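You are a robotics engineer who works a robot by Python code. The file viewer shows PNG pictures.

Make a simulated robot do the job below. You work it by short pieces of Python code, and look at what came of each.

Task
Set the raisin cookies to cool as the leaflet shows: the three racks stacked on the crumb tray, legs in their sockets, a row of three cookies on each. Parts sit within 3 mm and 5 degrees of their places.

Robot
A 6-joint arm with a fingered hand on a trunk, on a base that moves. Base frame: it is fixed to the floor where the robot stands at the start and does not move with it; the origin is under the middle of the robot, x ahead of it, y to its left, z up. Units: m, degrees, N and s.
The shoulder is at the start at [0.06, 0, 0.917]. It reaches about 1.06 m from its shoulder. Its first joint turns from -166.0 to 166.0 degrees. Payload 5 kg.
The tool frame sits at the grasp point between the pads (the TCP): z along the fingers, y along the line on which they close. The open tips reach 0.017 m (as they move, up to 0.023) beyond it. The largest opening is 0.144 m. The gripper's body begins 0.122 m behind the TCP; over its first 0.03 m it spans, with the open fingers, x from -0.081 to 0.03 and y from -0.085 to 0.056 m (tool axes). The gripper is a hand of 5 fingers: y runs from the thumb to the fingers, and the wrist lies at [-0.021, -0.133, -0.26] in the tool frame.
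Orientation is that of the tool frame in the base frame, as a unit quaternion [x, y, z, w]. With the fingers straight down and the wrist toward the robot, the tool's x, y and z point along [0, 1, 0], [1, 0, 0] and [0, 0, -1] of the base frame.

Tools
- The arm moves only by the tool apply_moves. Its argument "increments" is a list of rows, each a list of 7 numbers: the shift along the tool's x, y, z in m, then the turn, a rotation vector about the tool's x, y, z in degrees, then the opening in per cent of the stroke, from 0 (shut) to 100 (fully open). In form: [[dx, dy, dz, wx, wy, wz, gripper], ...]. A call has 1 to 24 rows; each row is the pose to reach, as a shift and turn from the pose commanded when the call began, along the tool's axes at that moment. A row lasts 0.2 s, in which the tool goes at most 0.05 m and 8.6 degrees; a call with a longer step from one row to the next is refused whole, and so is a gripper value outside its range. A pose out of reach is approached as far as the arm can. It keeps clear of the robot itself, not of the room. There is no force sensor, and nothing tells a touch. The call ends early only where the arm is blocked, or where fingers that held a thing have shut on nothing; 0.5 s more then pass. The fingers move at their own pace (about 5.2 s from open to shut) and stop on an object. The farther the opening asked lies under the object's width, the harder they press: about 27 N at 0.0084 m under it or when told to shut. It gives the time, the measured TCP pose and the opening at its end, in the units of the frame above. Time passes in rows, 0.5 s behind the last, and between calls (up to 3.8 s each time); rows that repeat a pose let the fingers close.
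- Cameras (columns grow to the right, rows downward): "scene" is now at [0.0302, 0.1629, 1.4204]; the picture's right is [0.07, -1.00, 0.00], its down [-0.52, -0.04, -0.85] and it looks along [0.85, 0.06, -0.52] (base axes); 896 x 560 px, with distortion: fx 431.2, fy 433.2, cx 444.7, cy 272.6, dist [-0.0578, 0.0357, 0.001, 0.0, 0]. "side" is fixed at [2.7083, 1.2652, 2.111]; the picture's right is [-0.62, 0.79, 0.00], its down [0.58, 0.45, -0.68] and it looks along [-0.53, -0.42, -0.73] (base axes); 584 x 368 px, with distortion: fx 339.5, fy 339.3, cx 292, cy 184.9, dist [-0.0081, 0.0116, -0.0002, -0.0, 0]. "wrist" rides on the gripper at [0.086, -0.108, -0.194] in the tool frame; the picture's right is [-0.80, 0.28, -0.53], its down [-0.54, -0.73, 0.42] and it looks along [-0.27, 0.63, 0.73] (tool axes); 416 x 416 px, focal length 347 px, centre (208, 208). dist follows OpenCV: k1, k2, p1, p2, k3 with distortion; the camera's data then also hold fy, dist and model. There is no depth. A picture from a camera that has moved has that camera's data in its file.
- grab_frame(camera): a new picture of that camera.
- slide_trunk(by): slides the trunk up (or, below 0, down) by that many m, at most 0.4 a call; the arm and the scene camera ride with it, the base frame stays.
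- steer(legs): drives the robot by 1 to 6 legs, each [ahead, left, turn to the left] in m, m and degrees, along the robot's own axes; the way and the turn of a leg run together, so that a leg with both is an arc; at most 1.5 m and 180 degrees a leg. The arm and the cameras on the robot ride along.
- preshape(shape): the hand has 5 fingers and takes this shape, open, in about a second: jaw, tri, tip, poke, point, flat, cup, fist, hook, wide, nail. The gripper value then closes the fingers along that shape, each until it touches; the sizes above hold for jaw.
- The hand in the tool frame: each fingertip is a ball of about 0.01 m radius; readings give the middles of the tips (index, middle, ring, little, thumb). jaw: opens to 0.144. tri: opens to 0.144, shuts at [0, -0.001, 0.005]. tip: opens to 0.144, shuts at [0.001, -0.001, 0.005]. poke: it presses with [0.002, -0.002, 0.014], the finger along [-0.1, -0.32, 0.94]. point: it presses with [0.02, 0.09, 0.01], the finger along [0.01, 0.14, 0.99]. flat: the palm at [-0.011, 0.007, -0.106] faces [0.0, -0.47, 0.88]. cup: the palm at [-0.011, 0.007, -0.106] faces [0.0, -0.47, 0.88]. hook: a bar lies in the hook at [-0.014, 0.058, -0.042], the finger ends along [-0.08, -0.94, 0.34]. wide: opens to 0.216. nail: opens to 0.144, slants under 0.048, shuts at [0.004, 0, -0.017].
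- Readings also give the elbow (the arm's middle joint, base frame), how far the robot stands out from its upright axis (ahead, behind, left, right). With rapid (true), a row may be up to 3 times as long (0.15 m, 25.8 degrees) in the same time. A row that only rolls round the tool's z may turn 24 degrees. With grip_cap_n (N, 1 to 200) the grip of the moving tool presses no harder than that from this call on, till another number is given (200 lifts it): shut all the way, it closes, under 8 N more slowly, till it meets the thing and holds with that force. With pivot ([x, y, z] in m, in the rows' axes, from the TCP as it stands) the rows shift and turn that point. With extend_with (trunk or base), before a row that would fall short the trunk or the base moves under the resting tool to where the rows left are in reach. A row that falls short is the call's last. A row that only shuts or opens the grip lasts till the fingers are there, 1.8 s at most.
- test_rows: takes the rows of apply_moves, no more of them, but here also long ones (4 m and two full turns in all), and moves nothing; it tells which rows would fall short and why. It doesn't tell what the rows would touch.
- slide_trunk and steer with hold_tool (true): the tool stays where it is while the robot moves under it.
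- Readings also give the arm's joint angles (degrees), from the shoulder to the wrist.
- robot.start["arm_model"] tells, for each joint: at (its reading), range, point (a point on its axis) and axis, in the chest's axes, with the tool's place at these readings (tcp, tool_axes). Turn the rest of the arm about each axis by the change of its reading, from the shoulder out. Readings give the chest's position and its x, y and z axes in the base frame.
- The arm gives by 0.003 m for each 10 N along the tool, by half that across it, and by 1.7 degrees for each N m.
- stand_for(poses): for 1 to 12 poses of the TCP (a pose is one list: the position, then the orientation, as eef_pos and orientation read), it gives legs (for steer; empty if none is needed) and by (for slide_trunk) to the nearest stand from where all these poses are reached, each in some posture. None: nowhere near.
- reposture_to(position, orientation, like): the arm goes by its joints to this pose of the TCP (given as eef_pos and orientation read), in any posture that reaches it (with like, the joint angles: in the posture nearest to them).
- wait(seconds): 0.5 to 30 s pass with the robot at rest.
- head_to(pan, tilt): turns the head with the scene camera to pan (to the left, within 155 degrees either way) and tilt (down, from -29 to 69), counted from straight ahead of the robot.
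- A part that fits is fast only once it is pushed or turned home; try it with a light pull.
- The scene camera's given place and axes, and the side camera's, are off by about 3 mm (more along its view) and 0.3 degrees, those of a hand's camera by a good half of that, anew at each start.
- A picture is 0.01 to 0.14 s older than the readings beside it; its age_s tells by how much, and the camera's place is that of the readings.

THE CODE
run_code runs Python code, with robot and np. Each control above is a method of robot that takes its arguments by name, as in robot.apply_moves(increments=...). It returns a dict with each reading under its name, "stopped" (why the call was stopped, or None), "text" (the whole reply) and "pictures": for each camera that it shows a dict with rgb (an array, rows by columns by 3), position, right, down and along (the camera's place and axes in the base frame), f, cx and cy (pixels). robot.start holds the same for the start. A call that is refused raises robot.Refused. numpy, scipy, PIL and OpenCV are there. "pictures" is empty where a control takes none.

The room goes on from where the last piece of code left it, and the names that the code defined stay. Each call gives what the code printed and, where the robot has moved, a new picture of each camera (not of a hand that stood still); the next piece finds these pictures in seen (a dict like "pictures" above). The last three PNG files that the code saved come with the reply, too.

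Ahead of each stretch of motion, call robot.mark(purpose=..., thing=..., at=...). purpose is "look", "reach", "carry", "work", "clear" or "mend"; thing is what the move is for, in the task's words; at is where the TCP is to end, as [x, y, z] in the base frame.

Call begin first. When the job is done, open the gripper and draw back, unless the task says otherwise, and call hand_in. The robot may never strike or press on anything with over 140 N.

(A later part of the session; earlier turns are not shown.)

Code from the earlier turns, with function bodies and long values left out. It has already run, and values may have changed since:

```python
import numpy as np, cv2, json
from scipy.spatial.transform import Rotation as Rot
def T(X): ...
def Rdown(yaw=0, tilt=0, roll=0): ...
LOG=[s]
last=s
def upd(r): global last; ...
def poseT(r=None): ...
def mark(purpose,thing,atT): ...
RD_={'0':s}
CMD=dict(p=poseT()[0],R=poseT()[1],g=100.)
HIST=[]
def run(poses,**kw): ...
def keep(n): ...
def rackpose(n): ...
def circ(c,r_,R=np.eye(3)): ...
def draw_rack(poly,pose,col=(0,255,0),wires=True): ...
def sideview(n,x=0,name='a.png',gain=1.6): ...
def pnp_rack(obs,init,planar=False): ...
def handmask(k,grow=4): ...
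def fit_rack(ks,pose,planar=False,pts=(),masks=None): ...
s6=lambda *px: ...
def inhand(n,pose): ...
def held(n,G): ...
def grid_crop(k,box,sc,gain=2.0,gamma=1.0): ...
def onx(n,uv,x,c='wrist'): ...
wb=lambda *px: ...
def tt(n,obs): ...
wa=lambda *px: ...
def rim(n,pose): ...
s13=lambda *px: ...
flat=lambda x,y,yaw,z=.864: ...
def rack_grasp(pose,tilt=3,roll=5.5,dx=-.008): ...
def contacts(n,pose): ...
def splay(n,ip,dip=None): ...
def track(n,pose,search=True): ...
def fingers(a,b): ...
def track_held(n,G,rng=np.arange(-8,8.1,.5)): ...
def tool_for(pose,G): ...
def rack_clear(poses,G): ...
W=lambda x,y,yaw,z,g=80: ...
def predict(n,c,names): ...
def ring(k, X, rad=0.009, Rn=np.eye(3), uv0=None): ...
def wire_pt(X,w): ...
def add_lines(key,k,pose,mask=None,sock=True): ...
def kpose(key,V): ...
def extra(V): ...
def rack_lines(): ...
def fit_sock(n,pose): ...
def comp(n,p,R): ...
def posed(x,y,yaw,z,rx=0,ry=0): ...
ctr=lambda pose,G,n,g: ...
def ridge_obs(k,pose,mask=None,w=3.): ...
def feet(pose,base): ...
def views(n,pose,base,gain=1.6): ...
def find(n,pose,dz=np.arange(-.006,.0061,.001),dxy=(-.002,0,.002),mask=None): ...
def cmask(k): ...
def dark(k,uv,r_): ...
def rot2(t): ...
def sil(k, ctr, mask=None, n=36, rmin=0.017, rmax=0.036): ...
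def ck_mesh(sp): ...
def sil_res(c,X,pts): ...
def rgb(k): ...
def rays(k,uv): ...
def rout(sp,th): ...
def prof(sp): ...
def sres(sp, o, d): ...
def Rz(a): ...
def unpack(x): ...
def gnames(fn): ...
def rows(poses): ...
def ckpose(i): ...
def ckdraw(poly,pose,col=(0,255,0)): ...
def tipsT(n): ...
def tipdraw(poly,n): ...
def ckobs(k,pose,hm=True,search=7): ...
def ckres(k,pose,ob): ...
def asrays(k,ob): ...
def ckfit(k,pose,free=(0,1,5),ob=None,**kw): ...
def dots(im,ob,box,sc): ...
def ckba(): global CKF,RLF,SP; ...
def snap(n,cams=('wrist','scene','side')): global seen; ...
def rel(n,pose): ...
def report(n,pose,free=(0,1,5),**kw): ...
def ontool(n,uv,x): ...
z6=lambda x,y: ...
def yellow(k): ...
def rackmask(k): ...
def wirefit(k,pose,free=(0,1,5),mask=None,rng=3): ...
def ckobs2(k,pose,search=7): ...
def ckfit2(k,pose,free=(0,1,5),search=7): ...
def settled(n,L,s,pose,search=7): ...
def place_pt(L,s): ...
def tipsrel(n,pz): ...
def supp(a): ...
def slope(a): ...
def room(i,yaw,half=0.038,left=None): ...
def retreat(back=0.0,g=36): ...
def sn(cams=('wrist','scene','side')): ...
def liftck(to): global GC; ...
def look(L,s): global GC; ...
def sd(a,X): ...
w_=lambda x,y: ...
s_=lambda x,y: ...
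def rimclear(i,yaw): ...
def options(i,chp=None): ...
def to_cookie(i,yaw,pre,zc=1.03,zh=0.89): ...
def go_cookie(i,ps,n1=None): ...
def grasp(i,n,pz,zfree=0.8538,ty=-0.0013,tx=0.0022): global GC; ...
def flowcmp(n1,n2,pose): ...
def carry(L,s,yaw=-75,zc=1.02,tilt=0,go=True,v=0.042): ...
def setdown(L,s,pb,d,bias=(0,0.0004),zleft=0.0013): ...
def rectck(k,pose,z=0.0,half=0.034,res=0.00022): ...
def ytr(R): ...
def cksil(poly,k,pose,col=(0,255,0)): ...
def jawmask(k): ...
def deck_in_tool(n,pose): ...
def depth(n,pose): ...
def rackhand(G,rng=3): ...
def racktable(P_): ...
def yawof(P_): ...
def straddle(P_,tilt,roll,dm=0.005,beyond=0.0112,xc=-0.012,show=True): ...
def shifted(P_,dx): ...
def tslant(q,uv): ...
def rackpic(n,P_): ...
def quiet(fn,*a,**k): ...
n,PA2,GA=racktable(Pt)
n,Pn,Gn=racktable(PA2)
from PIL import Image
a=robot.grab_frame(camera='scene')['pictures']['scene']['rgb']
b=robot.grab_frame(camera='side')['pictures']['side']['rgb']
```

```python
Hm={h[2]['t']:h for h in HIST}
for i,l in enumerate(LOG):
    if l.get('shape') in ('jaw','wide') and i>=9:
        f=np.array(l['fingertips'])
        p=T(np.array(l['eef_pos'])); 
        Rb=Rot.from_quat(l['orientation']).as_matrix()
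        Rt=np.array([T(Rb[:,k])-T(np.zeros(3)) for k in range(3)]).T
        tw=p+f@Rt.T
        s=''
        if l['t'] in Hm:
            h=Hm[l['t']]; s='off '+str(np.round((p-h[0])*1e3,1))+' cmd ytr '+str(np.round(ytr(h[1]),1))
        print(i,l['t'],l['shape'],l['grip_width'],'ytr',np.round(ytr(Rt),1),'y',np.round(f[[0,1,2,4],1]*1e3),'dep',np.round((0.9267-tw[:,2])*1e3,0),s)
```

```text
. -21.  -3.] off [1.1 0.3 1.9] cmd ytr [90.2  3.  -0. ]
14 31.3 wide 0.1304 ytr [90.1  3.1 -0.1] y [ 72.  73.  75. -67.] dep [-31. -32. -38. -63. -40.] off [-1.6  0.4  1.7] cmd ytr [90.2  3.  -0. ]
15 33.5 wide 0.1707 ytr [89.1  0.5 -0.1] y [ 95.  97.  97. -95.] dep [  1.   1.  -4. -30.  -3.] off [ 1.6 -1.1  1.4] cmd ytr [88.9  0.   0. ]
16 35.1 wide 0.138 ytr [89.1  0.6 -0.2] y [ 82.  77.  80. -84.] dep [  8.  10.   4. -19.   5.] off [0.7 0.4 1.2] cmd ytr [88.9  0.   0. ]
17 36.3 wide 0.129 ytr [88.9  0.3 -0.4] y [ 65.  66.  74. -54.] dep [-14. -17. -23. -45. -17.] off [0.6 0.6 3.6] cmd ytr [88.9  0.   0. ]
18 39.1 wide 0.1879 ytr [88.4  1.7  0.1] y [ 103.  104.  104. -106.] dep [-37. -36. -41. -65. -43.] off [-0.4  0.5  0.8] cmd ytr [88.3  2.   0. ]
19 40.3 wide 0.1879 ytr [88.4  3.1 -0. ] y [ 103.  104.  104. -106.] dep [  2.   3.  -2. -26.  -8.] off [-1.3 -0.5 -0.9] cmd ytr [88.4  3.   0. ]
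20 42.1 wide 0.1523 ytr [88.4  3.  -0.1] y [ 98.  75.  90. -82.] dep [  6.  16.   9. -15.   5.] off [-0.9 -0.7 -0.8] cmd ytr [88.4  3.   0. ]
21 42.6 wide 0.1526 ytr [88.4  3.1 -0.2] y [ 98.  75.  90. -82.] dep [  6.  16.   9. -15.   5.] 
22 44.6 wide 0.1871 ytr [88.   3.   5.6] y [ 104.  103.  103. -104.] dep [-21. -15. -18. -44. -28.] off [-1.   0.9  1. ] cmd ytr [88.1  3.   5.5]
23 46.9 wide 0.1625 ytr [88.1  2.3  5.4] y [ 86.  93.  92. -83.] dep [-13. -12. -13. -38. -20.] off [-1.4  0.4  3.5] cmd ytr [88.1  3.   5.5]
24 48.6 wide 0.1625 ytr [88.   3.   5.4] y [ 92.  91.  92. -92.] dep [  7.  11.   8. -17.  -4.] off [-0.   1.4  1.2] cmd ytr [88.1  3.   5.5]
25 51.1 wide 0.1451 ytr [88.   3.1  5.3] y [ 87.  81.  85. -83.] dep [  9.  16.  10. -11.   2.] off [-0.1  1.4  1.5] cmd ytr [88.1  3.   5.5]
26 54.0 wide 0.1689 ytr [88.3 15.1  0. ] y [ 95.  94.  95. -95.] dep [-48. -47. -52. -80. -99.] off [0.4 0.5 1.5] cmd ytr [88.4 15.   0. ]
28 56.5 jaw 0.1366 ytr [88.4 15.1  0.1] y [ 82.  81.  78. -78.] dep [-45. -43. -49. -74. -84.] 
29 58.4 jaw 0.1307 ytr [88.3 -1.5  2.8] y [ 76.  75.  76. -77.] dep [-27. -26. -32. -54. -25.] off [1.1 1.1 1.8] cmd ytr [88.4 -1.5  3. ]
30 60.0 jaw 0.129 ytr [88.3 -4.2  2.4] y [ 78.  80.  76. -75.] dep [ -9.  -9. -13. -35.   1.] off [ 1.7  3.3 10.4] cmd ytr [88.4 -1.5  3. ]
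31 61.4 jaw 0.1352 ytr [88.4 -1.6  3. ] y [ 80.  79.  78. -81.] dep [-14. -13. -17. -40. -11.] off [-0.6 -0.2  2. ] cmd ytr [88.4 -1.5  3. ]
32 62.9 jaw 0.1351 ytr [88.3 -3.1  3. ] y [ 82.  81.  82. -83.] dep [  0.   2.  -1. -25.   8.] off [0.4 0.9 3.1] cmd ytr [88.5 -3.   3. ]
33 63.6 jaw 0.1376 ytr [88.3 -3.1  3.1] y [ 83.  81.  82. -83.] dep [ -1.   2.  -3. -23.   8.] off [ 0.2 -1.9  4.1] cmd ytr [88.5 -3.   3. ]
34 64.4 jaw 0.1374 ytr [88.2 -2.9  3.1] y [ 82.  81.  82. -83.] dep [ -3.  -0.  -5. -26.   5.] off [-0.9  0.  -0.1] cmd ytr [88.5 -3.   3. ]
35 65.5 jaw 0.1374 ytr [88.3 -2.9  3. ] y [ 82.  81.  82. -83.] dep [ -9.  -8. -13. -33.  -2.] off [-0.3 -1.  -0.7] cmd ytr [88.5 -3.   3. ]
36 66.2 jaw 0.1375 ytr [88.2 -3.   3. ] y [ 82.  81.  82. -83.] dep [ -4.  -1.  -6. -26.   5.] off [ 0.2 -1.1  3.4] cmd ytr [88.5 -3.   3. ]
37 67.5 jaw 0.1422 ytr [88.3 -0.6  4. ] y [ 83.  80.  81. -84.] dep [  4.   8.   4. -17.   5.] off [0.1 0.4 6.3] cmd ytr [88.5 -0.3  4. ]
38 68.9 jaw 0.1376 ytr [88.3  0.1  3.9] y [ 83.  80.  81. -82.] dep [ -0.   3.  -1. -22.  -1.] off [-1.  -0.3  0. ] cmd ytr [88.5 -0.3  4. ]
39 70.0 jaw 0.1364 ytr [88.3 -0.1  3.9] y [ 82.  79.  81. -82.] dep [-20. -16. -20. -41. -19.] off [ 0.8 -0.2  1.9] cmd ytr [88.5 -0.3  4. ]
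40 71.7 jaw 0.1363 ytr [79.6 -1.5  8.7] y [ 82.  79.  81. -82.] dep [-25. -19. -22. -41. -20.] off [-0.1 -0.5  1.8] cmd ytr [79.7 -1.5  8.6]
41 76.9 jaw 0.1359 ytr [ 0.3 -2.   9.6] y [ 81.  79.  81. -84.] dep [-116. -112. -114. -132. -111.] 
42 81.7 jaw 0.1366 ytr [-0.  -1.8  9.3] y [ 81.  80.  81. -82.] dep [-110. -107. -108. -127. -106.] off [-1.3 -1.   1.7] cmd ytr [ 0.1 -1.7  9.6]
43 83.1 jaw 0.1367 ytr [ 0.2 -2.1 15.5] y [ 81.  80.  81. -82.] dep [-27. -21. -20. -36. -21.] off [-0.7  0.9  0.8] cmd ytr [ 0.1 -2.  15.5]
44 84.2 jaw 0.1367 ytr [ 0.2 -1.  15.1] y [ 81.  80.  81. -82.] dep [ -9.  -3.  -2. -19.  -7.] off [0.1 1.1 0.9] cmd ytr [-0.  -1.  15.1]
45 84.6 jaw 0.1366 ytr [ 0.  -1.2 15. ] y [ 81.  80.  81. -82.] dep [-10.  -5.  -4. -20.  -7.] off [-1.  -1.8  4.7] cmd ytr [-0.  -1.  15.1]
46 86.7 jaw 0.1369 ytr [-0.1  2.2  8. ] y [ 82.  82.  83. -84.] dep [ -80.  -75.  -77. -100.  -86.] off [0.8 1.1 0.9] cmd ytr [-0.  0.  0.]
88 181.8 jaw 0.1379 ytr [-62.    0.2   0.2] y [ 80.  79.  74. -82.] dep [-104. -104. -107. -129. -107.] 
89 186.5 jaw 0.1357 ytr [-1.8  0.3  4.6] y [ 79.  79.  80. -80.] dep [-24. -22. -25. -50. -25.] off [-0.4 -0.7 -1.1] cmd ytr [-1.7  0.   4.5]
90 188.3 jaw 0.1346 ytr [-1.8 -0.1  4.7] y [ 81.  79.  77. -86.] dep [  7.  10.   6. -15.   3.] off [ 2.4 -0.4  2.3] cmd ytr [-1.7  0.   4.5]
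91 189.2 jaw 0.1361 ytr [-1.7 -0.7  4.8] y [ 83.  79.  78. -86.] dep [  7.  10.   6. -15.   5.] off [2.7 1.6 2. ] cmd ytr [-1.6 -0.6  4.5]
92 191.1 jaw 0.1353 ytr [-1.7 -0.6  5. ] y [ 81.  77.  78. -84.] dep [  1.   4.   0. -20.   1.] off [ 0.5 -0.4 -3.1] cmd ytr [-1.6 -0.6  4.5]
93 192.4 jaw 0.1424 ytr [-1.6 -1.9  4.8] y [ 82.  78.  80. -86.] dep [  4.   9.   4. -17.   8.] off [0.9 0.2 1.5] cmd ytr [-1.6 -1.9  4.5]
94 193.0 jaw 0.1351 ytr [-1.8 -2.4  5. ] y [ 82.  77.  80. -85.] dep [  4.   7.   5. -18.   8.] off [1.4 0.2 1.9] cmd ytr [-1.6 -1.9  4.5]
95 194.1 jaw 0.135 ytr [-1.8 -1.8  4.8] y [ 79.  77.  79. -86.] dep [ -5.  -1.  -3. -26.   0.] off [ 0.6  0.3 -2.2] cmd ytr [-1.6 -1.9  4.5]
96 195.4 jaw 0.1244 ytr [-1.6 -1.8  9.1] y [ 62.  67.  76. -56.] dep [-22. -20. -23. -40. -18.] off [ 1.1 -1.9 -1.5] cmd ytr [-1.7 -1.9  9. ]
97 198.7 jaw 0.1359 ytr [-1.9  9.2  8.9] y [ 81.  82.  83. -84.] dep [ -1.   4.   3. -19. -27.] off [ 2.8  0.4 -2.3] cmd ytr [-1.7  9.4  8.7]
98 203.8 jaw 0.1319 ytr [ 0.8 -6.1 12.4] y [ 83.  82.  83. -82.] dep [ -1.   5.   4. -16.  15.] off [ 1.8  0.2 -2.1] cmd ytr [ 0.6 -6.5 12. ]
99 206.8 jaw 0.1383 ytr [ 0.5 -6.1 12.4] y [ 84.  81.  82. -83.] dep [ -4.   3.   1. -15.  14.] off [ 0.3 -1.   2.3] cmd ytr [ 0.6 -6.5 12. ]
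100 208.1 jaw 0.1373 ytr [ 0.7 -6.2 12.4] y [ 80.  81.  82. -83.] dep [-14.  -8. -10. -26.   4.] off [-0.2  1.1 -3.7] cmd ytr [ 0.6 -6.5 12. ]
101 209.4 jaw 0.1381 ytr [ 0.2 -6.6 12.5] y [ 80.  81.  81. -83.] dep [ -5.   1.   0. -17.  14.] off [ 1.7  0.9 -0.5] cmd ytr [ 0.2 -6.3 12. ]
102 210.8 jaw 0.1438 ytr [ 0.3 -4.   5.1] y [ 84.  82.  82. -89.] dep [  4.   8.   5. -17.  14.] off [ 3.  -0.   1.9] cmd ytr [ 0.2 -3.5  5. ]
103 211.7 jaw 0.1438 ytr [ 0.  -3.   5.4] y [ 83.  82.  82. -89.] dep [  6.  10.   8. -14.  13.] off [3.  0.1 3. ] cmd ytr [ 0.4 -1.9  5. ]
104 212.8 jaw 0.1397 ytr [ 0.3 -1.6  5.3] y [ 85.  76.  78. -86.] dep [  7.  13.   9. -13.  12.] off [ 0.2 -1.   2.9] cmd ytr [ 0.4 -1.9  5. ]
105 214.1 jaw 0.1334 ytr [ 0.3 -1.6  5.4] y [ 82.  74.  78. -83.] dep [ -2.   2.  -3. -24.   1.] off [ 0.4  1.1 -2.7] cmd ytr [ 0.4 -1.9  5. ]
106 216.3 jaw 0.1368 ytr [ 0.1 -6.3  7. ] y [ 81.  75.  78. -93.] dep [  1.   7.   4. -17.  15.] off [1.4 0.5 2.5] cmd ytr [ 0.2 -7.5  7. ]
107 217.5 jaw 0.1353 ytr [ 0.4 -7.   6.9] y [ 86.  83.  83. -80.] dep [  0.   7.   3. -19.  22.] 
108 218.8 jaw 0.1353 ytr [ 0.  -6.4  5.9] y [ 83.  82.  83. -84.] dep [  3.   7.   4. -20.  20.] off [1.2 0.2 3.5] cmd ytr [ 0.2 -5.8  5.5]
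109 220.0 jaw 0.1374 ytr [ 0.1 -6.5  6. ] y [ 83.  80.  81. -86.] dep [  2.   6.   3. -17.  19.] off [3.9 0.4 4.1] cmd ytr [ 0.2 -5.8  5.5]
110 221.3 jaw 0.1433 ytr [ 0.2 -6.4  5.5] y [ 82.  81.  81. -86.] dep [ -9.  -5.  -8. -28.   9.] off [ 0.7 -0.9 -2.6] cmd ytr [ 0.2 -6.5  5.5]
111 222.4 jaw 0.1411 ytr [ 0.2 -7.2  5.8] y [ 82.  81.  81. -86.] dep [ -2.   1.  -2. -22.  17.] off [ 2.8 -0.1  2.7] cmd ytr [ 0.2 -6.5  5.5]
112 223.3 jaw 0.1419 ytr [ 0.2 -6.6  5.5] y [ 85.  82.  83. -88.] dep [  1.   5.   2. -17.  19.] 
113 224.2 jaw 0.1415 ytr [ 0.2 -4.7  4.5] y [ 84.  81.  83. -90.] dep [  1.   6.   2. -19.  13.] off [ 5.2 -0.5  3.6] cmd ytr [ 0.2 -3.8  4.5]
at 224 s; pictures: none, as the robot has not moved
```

```python
L_=[]
for n,r in RD_.items():
    if r.get('shape') in('jaw','wide'):
        try: rgb((n,'wrist')); ok=True
        except Exception as e: ok=False
        f=np.array(r['fingertips'])*1e3
        if ok: L_.append(n); print(n,r['t'],r['shape'],np.round(f[[0,1,2,4],1],1),np.round(f[4],1))
```

```text
0 0.0 jaw [ 81.5  82.2  82.9 -83. ] [  0.5 -83.    3. ]
1 2.4 jaw [ 81.5  82.2  82.9 -83. ] [  0.5 -83.    3. ]
2 9.8 jaw [ 81.5  82.2  82.9 -83. ] [  0.5 -83.    3. ]
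3 16.1 wide [ 118.3  118.4  119.5 -120.2] [   0.2 -120.2  -22.7]
4 19.0 wide [ 118.3  118.4  119.5 -120.2] [   0.2 -120.2  -22.7]
5 23.6 wide [ 96.4  96.5  96.9 -97.3] [  0.  -97.3  -5.9]
6 26.4 wide [ 82.3  85.5  77.6 -65.9] [  0.2 -65.9   6.5]
7 27.9 wide [ 96.9  96.7  96.8 -96.2] [  0.2 -96.2  -4.3]
8 29.1 wide [ 90.4  92.4  92.6 -92.7] [  0.2 -92.7  -3.3]
9 30.4 wide [ 82.3  78.6  79.8 -82.2] [ -0.6 -82.2   3.3]
10 31.3 wide [ 71.8  73.4  75.2 -66.7] [ -0.2 -66.7   5.8]
11 33.5 wide [ 95.2  96.6  96.9 -95.2] [  0.3 -95.2  -5.2]
12 35.1 wide [ 82.   77.4  80.  -84. ] [  0.4 -84.    2.4]
13 36.3 wide [ 65.1  66.3  73.5 -54.5] [ -1.  -54.5   7.6]
14 39.1 wide [ 102.8  103.7  103.9 -105.9] [  -0.7 -105.9  -10.3]
15 42.1 wide [ 98.3  75.   90.4 -82.5] [ -0.9 -82.5   2. ]
16 46.9 wide [ 85.5  92.6  91.9 -83.1] [ -0.4 -83.1  -0.4]
17 51.1 wide [ 87.3  81.3  84.8 -82.7] [  0.1 -82.7   2.6]
19 58.4 jaw [ 75.7  75.2  75.9 -77. ] [ -0.2 -77.    4.3]
20 60.0 jaw [ 78.   79.8  75.9 -74.9] [  0.1 -74.9   4.2]
21 61.4 jaw [ 79.5  78.8  78.5 -81.1] [  0.2 -81.1   3.2]
22 63.6 jaw [ 83.   80.7  81.8 -82.8] [  0.6 -82.8   3.6]
23 64.4 jaw [ 82.5  81.2  81.8 -82.8] [  0.6 -82.8   3.6]
24 65.5 jaw [ 81.5  81.2  81.8 -82.8] [  0.6 -82.8   3.6]
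25 67.5 jaw [ 83.4  80.2  80.6 -84.4] [ -0.3 -84.4   2.3]
26 68.9 jaw [ 83.4  79.7  80.6 -82.1] [  1.5 -82.1   3. ]
27 70.0 jaw [ 82.1  79.4  80.6 -81.9] [ -0.5 -81.9   3.4]
28 71.7 jaw [ 82.1  79.4  80.6 -81.9] [ -0.5 -81.9   3.4]
29 81.7 jaw [ 81.1  80.   80.7 -81.5] [ -0.9 -81.5   2.9]
30 83.1 jaw [ 81.1  80.   80.7 -81.5] [ -0.9 -81.5   2.9]
31 84.2 jaw [ 81.1  80.   80.7 -81.8] [  1.2 -81.8   3.8]
32 86.7 jaw [ 82.2  81.9  82.7 -83.5] [  0.7 -83.5   3.3]
67 181.8 jaw [ 80.   79.   74.2 -81.8] [ -1.2 -81.8   3.1]
68 186.5 jaw [ 78.9  79.   80.4 -80.4] [  0.5 -80.4   4.2]
69 188.3 jaw [ 81.4  79.   76.9 -86.2] [ -0.4 -86.2   0.1]
70 189.2 jaw [ 82.7  79.   78.2 -86.2] [ -0.4 -86.2   0.1]
71 191.1 jaw [ 81.3  77.   78.2 -84. ] [  0.  -84.    2.7]
72 192.4 jaw [ 82.5  78.5  80.3 -86.5] [ -0.1 -86.5   1.3]
73 193.0 jaw [ 82.   77.4  79.5 -85. ] [  0.5 -85.    1.4]
74 194.1 jaw [ 79.4  77.4  78.6 -85.8] [ -0.6 -85.8   2.6]
75 195.4 jaw [ 61.9  67.   76.  -56.3] [ -0.9 -56.3   7.5]
76 198.7 jaw [ 81.1  81.6  83.2 -83.6] [ -0.1 -83.6   2.4]
77 203.8 jaw [ 83.4  81.6  83.2 -81.9] [  1.4 -81.9   1.8]
78 206.8 jaw [ 84.   80.7  81.6 -82.6] [  1.5 -82.6   3. ]
79 208.1 jaw [ 80.1  80.7  81.6 -82.6] [ -0.8 -82.6   2.8]
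80 210.8 jaw [ 84.3  81.5  82.4 -88.6] [ -0.9 -88.6   1.3]
81 211.7 jaw [ 82.9  81.5  82.4 -88.6] [  0.6 -88.6   0.5]
82 212.8 jaw [ 85.   76.1  78.5 -86. ] [ -0.4 -86.    1.5]
83 214.1 jaw [ 81.8  74.3  77.7 -83.4] [  0.7 -83.4   2.3]
84 216.3 jaw [ 81.4  74.6  78.4 -93.4] [ -1.1 -93.4  -2.5]
85 217.5 jaw [ 85.9  83.2  83.2 -79.5] [  1.7 -79.5   3.1]
86 218.8 jaw [ 83.   82.5  83.1 -83.8] [ -0.9 -83.8   1.7]
87 220.0 jaw [ 83.   80.2  80.8 -86.1] [  0.8 -86.1   2.1]
88 221.3 jaw [ 82.5  80.6  80.8 -86.1] [  0.8 -86.1   2.1]
89 224.2 jaw [ 84.3  81.   83.2 -90.3] [ -0.8 -90.3   0.1]
90 224.2 jaw [ 84.3  81.   83.2 -90.3] [ -0.8 -90.3   0.1]
at 224 s; pictures: none, as the robot has not moved
```

```python
import cv2
def montage(names,box,sc,cols,fn,camn='wrist',gamma=0.7):
    ims=[]
    for n in names:
        a=np.asarray(rgb((n,camn)))[box[1]:box[3],box[0]:box[2]].astype(float)/255
        a=(a**gamma*255).astype('uint8')
        a=cv2.resize(a,None,fx=sc,fy=sc,interpolation=cv2.INTER_CUBIC)
        f=np.array(RD_[n]['fingertips'])*1e3
        cv2.putText(a,'%s %s th%.1f m%.1f'%(n,RD_[n]['shape'],f[4,1],f[1,1]),(4,16),0,0.5,(255,255,0),1)
        for x in range(0,a.shape[1],int(20*sc)): cv2.line(a,(x,a.shape[0]-8),(x,a.shape[0]),(255,0,0),1)
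        ims.append(a)
    while len(ims)%cols: ims.append(ims[0]*0)
    Image.fromarray(np.vstack([np.hstack(ims[i:i+cols]) for i in range(0,len(ims),cols)])).save(fn)
montage(['2','8','11','12','13','25','27','30','73','74','78','82','84','85','86','88','90','10'],(110,270,270,416),2.0,6,'m.png')
montage(['2','4','13','90'],(0,0,416,416),1.7,2,'m2.png')
```

```text
at 224 s; pictures: m.png, m2.png
```

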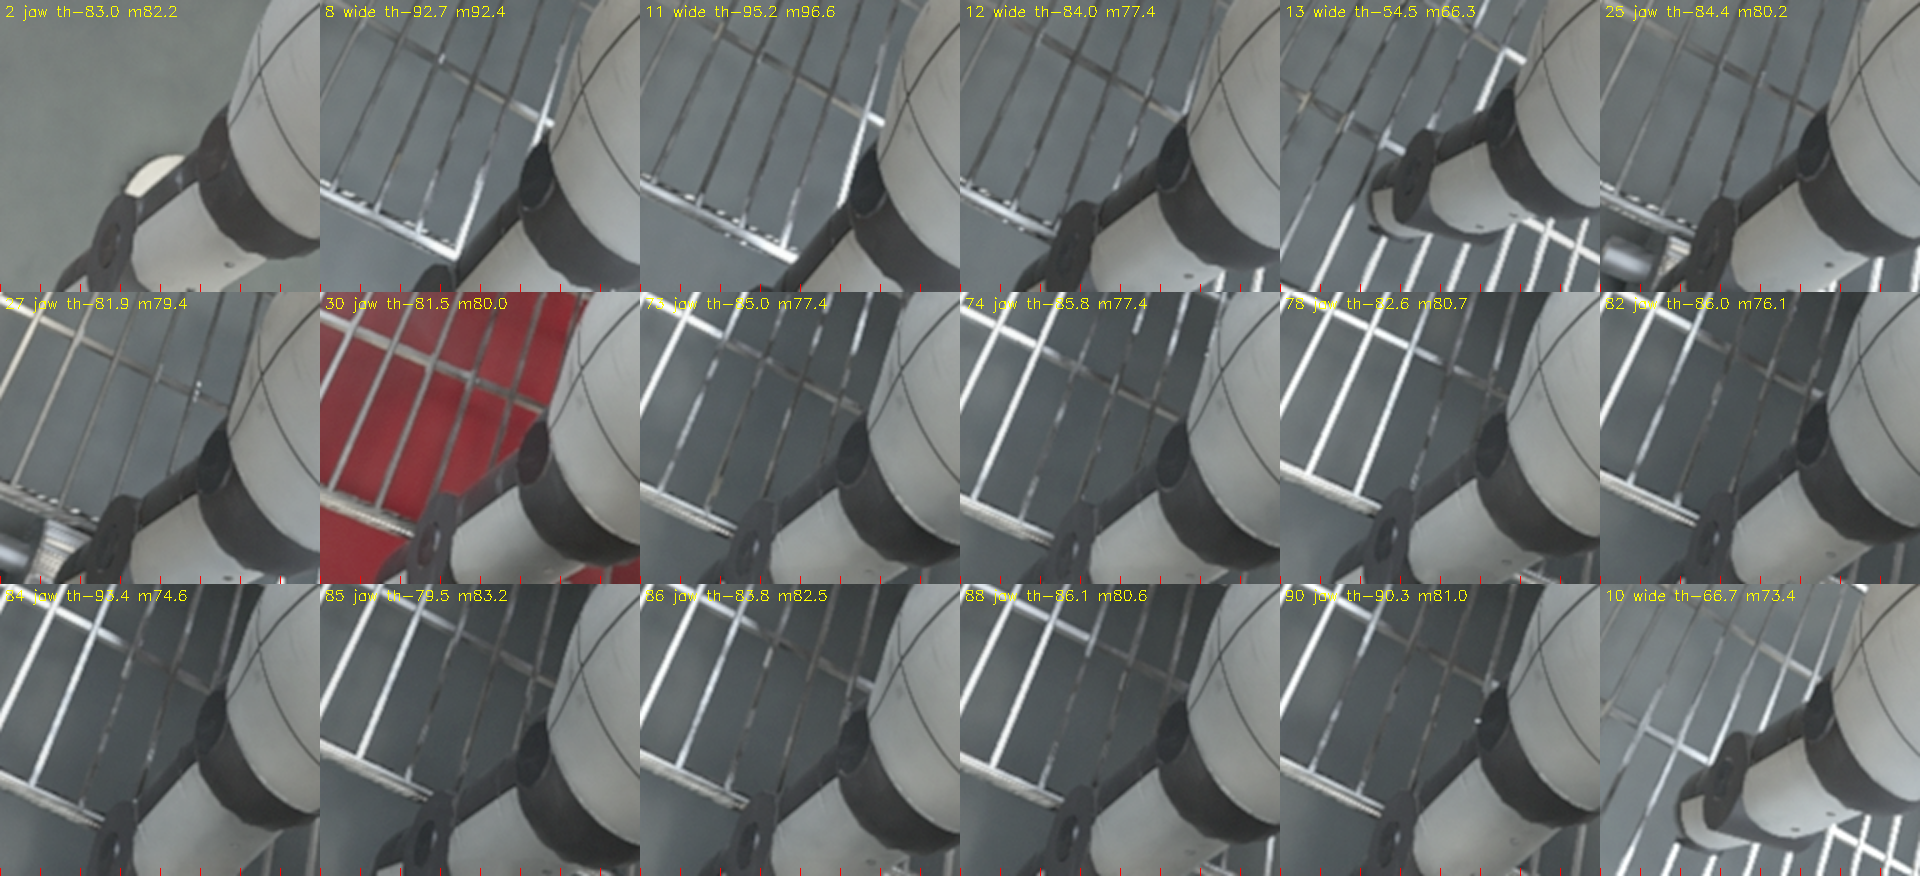

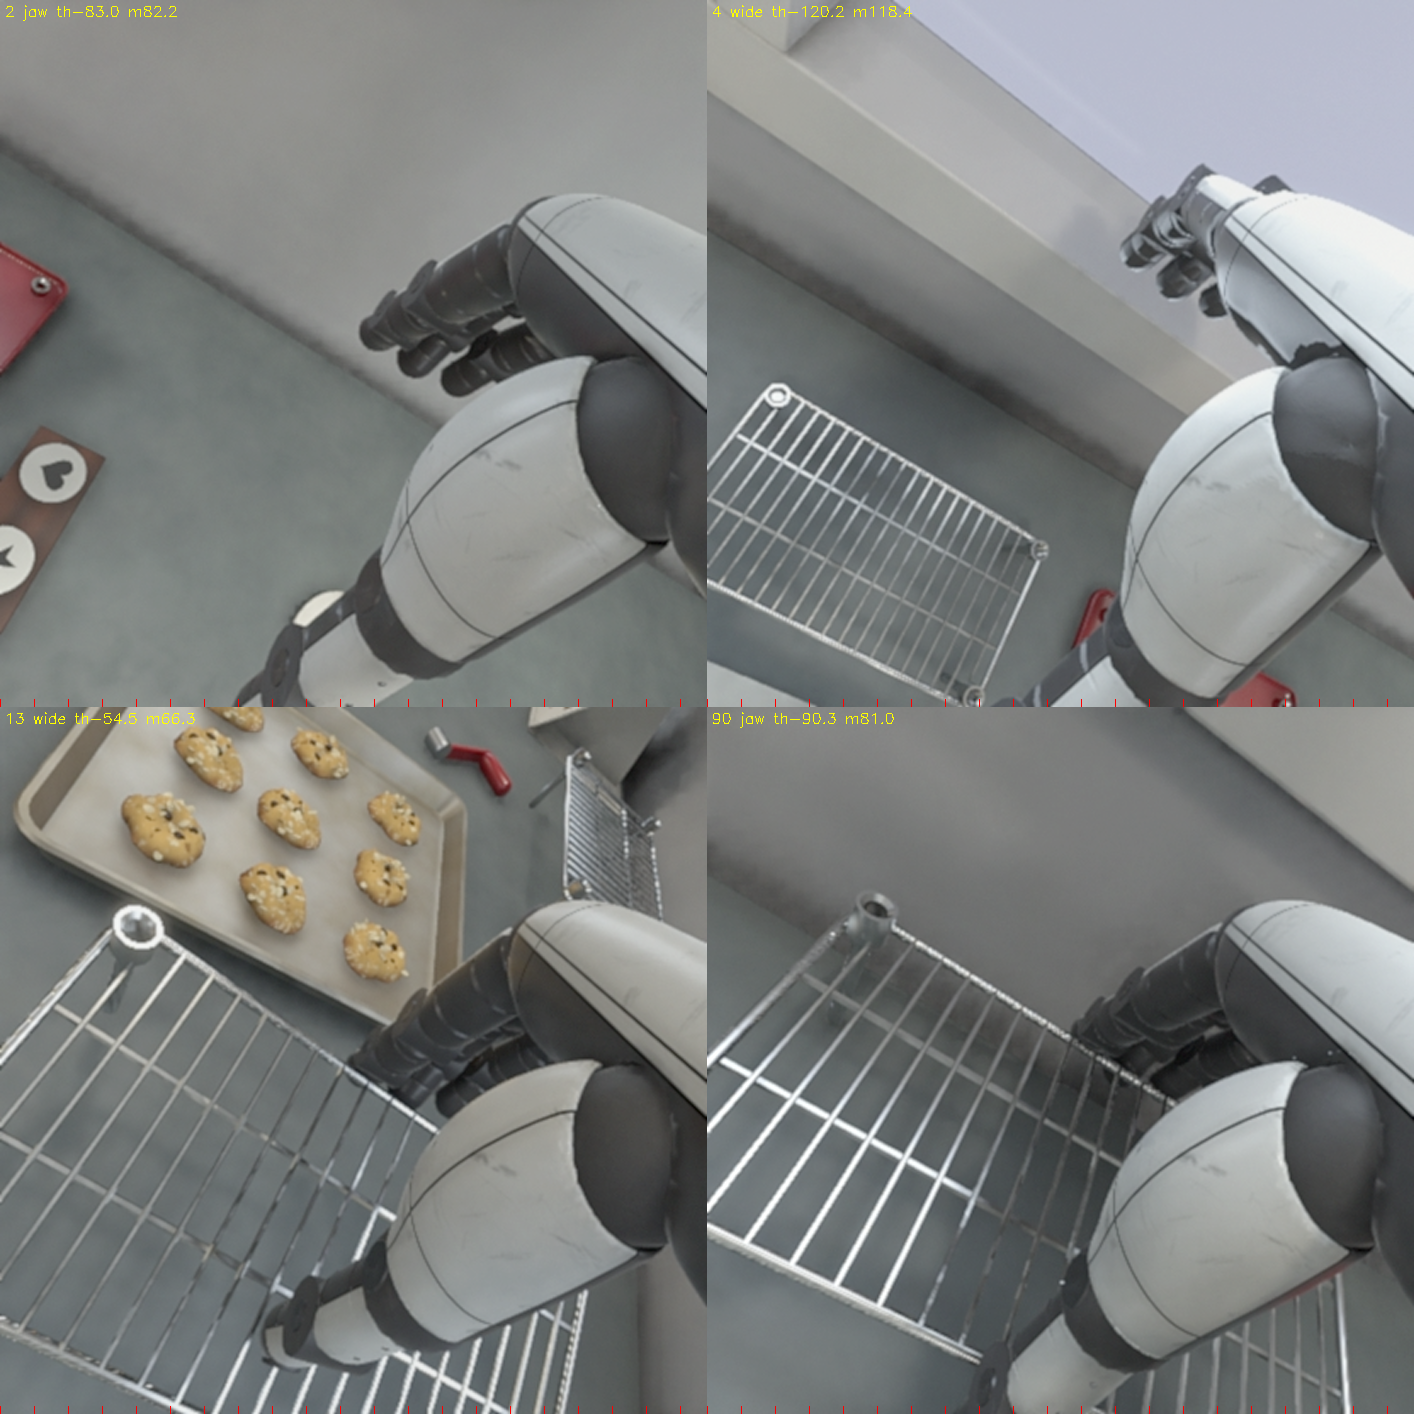

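```python
montage(['14','15','16','17','5','6'],(0,40,416,416),1.55,3,'m.png')
montage(['2','19','8','11','14','15','17','27','82','90','13','4'],(190,100,330,260),3.2,4,'m2.png',gamma=0.55)
for h in HIST:
    if 23<h[2]['t']<70: print(h[2]['t'],np.round(h[0],4))
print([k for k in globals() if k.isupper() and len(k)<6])
```

```text
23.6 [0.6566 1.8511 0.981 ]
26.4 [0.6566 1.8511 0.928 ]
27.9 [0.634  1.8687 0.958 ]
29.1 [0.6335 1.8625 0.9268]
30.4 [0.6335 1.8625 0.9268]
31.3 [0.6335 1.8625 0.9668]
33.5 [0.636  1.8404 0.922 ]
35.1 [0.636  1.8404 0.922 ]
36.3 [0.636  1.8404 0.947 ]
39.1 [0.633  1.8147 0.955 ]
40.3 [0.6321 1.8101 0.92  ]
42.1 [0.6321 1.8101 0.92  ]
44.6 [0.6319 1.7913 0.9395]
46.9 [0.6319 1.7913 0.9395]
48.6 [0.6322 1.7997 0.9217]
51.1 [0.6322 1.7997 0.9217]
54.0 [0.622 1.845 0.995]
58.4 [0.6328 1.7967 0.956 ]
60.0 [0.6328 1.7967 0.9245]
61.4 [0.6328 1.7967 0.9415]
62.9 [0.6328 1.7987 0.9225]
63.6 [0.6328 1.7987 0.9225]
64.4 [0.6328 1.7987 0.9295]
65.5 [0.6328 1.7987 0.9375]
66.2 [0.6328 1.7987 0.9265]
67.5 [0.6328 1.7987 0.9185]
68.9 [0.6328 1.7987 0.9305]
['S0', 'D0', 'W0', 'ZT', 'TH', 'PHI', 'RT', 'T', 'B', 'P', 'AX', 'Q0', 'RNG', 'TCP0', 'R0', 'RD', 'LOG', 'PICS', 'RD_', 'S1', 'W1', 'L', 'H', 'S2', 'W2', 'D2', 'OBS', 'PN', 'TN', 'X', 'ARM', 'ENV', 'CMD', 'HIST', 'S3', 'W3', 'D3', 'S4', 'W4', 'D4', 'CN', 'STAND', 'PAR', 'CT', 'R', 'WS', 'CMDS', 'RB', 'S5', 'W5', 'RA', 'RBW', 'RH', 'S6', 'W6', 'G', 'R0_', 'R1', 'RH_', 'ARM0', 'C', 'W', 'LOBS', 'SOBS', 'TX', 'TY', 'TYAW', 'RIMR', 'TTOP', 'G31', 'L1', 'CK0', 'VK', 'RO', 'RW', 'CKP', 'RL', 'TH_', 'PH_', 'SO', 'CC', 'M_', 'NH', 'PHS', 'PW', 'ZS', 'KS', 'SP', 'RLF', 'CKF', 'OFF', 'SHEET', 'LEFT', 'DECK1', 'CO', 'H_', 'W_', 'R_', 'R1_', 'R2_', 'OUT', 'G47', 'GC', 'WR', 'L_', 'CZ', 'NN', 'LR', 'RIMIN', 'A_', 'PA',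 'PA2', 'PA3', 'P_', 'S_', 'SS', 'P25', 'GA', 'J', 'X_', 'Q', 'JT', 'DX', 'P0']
at 224 s; pictures: m.png, m2.png
```

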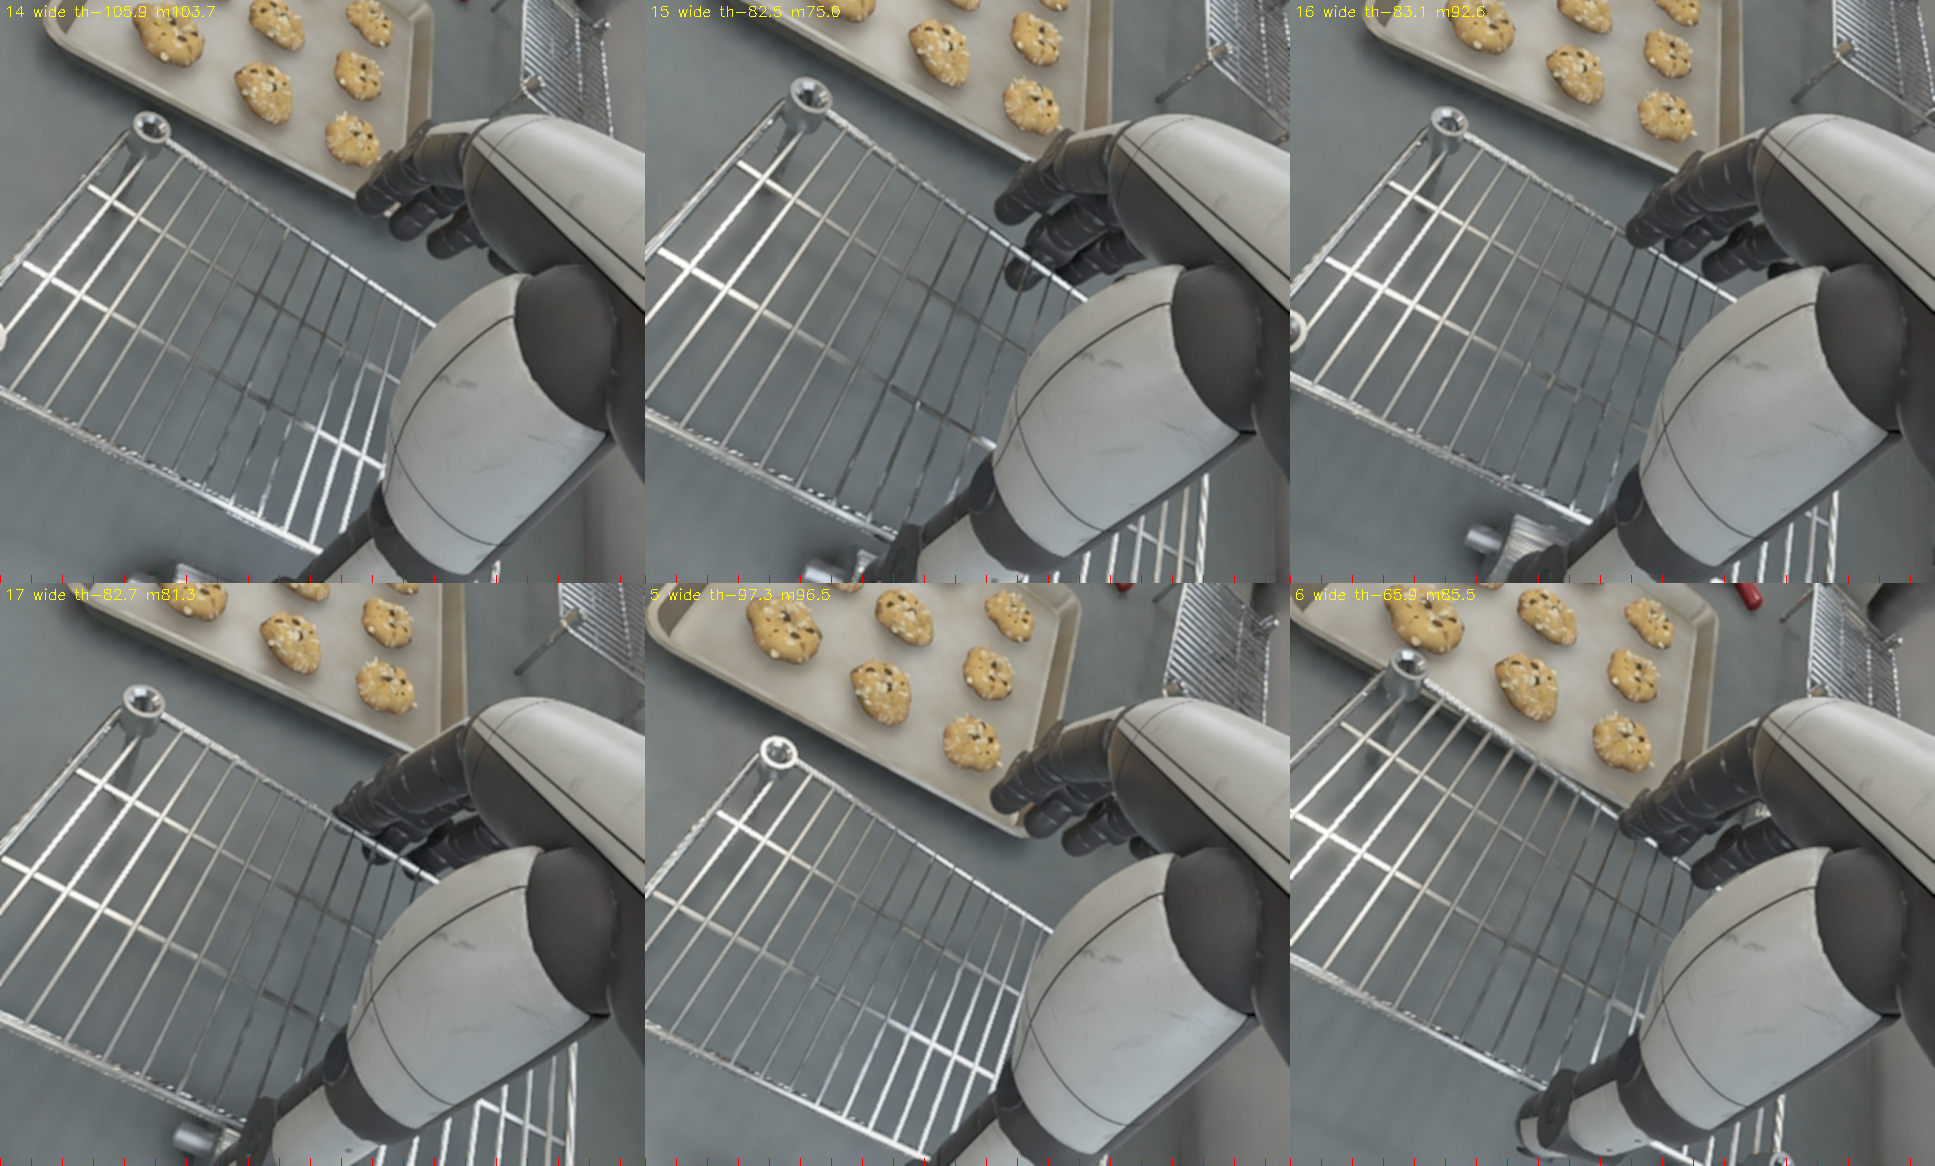

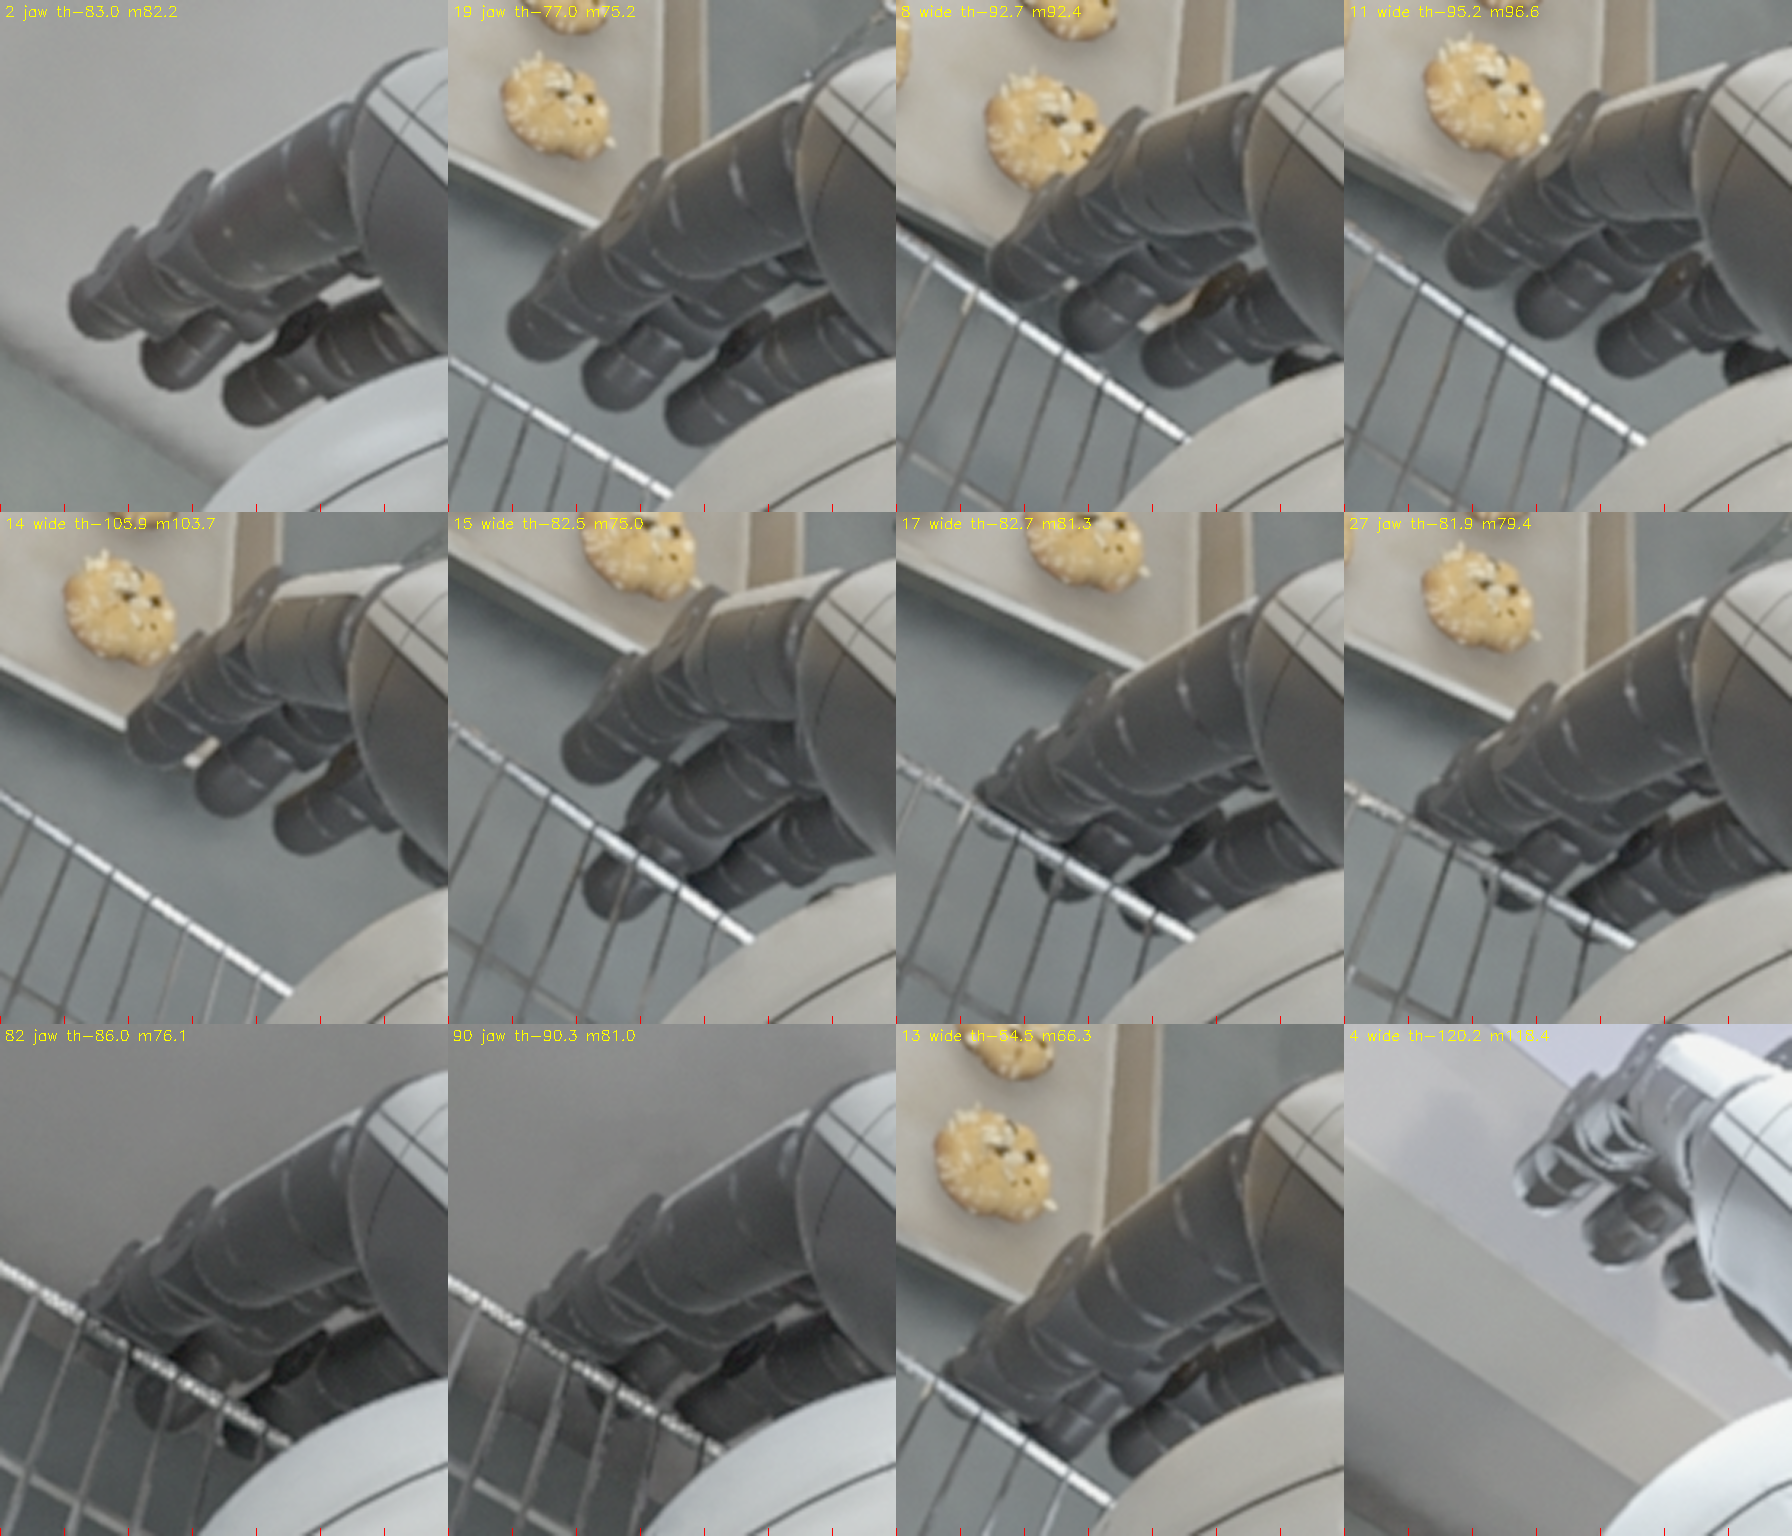

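```python
def tips(tag=''):
    f=np.array(last['fingertips'])*1e3; p,R=poseT()
    print(tag,'t',last['t'],'y',np.round(f[:,1],1),'z',np.round(f[:,2],1),'w',last['grip_width'],'off',np.round((p-CMD['p'])*1e3,1),'ytr',np.round(ytr(R),1))
p1=CMD['p']+[0.001,0,0.0045]; R1=Rdown(0.2,-4.3,4.5)
mark('mend','second rack',p1)
run([(p1,R1,100)]); tips('eased')
upd(robot.preshape(shape='jaw')); CMD['g']=100; tips('preshape')
f=np.array(last['fingertips'])*1e3
if f[4,1]>-85:
    run([(p1,R1,0)],grip_cap_n=40); tips('shut')
n,Pn,GA=racktable(PA2)
montage(['2','27','90',n],(110,270,270,416),2.5,4,'m.png')
```

```text
t 224.9 at [0.8295 1.3383 0.9205] err mm [ 1.5 -0.3 -1.5] deg [ 0.09  0.04 -0.1 ] w 0.1388 q [24.9, 30.9, 0.0, 109.7, 78.2, 23.3, -106.9] chest z 1.177
eased t 224.9 y [ 84.3  80.7  83.2  73.8 -88.7] z [  3.2   5.    0.5 -23.2   0.4] w 0.1388 off [ 1.5 -0.3 -1.5] ytr [ 0.1 -4.3  4.6]
preshape t 225.8 y [ 82.9  81.7  83.5  79.8 -85.6] z [  4.5   4.8   1.3 -27.1   2.3] w 0.1435 off [ 2.6  0.1 -1.2] ytr [ 0.1 -4.9  4.6]
91 tool [0.8309 1.3388 0.922 ] off cmd mm [2.9 0.2 0. ] deg [ 0.13 -0.61 -0.02]
('91', 'wrist') wirefit [-1.49  1.46  0.34] score 1.240 905
('91', 'wrist') wirefit [-0.19 -0.05 -0.24  0.53  1.19 -0.01] score 1.275 902
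[0.8314 1.3294 0.8619]
deck centre in tool [-8.9  0.9 -6. ] up [ 0.08   0.086 -0.993] long axis [0.997 0.002 0.081]
  tips beyond rim line [12.4 11.5 13.2  7.3 15.6] below deck [  2.    4.4   2.7 -23.5  15. ]
[0.8298 1.33   0.8612]
deck centre in tool [-9.   0.7 -5.4] up [ 0.071  0.106 -0.992] long axis [0.997 0.003 0.072]
  tips beyond rim line [12.6 11.7 13.4  6.9 15.1] below deck [ -0.2   1.9  -0.  -26.3  16.1]
[[0.0086, 0.0829, 0.0045], [-0.0156, 0.0817, 0.0048], [-0.0391, 0.0835, 0.0013], [-0.0605, 0.0798, -0.0271], [0.0002, -0.0856, 0.0023]]
at 226 s; pictures: scene, wrist, side, m.png
```

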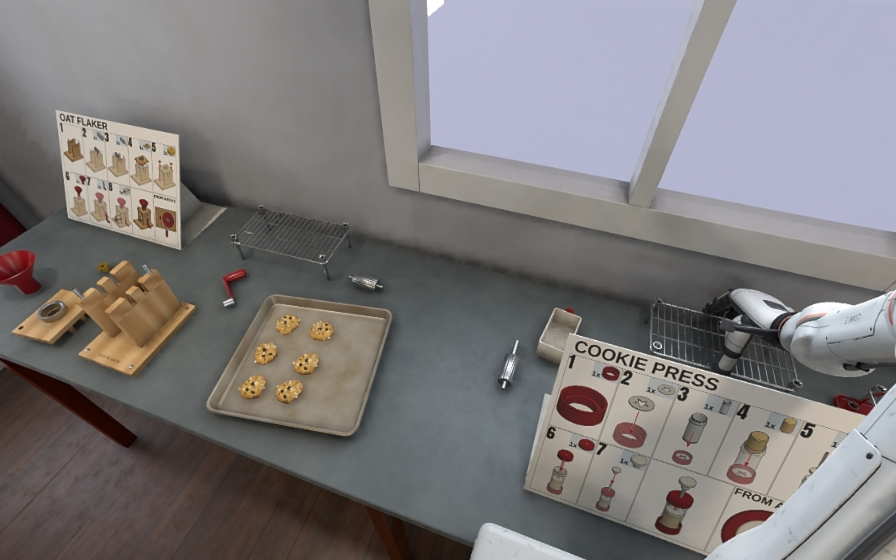

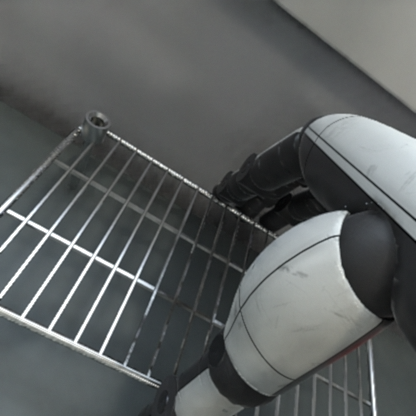

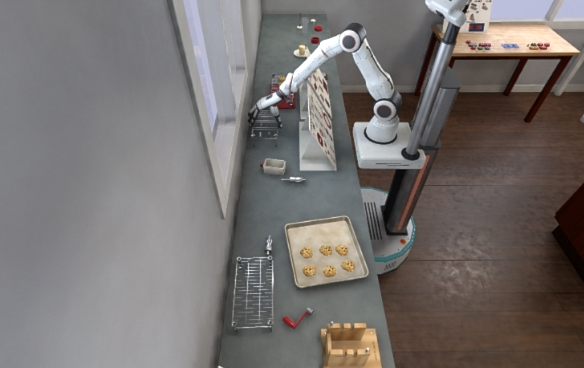

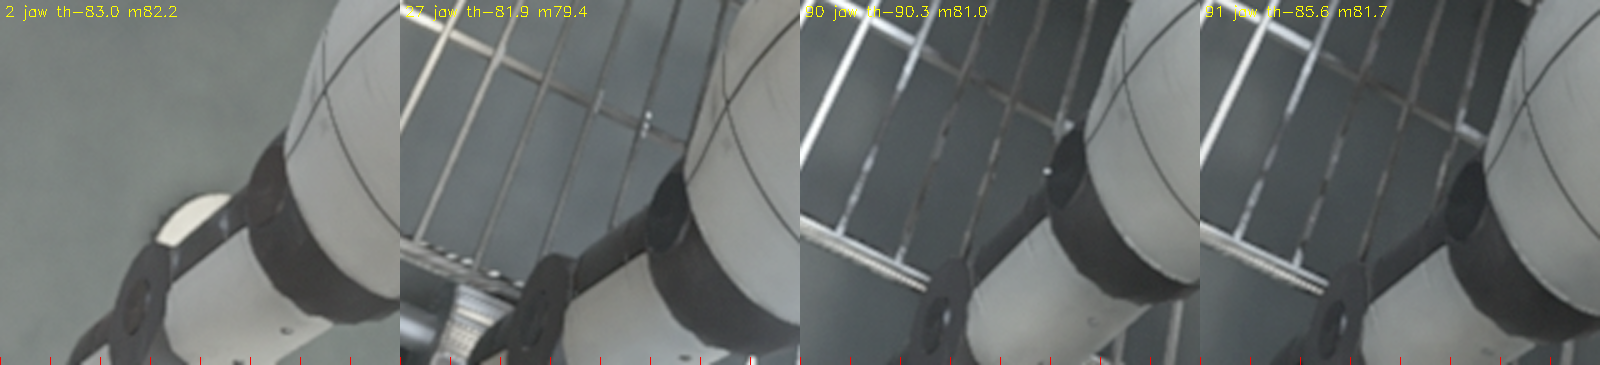

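```python
names=['2','19','20','21','22','23','24','25','26','27','28','32','68','69','70','71','72','73','74','76','77','78','79','80','81','82','83','84','85','86','87','88','90','91','9','12']
ims=[]
for n in names:
    a=np.asarray(rgb((n,'wrist')))[300:416,140:270].astype(float)/255
    a=(a**0.6*255).astype('uint8'); a=cv2.resize(a,None,fx=2.2,fy=2.2,interpolation=cv2.INTER_CUBIC)
    f=np.array(RD_[n]['fingertips'])*1e3
    cv2.putText(a,'%s t%.0f th%.1f m%.1f'%(n,RD_[n]['t'],f[4,1],f[1,1]),(4,14),0,0.5,(255,255,0),1)
    for (u,v) in [(167.5,391.5),(217,343)]: cv2.circle(a,(int((u-140)*2.2),int((v-300)*2.2)),2,(255,0,0),-1)
    ims.append(a)
Image.fromarray(np.vstack([np.hstack(ims[i:i+6]) for i in range(0,36,6)])).save('m.png')
```

```text
at 226 s; pictures: m.png
```

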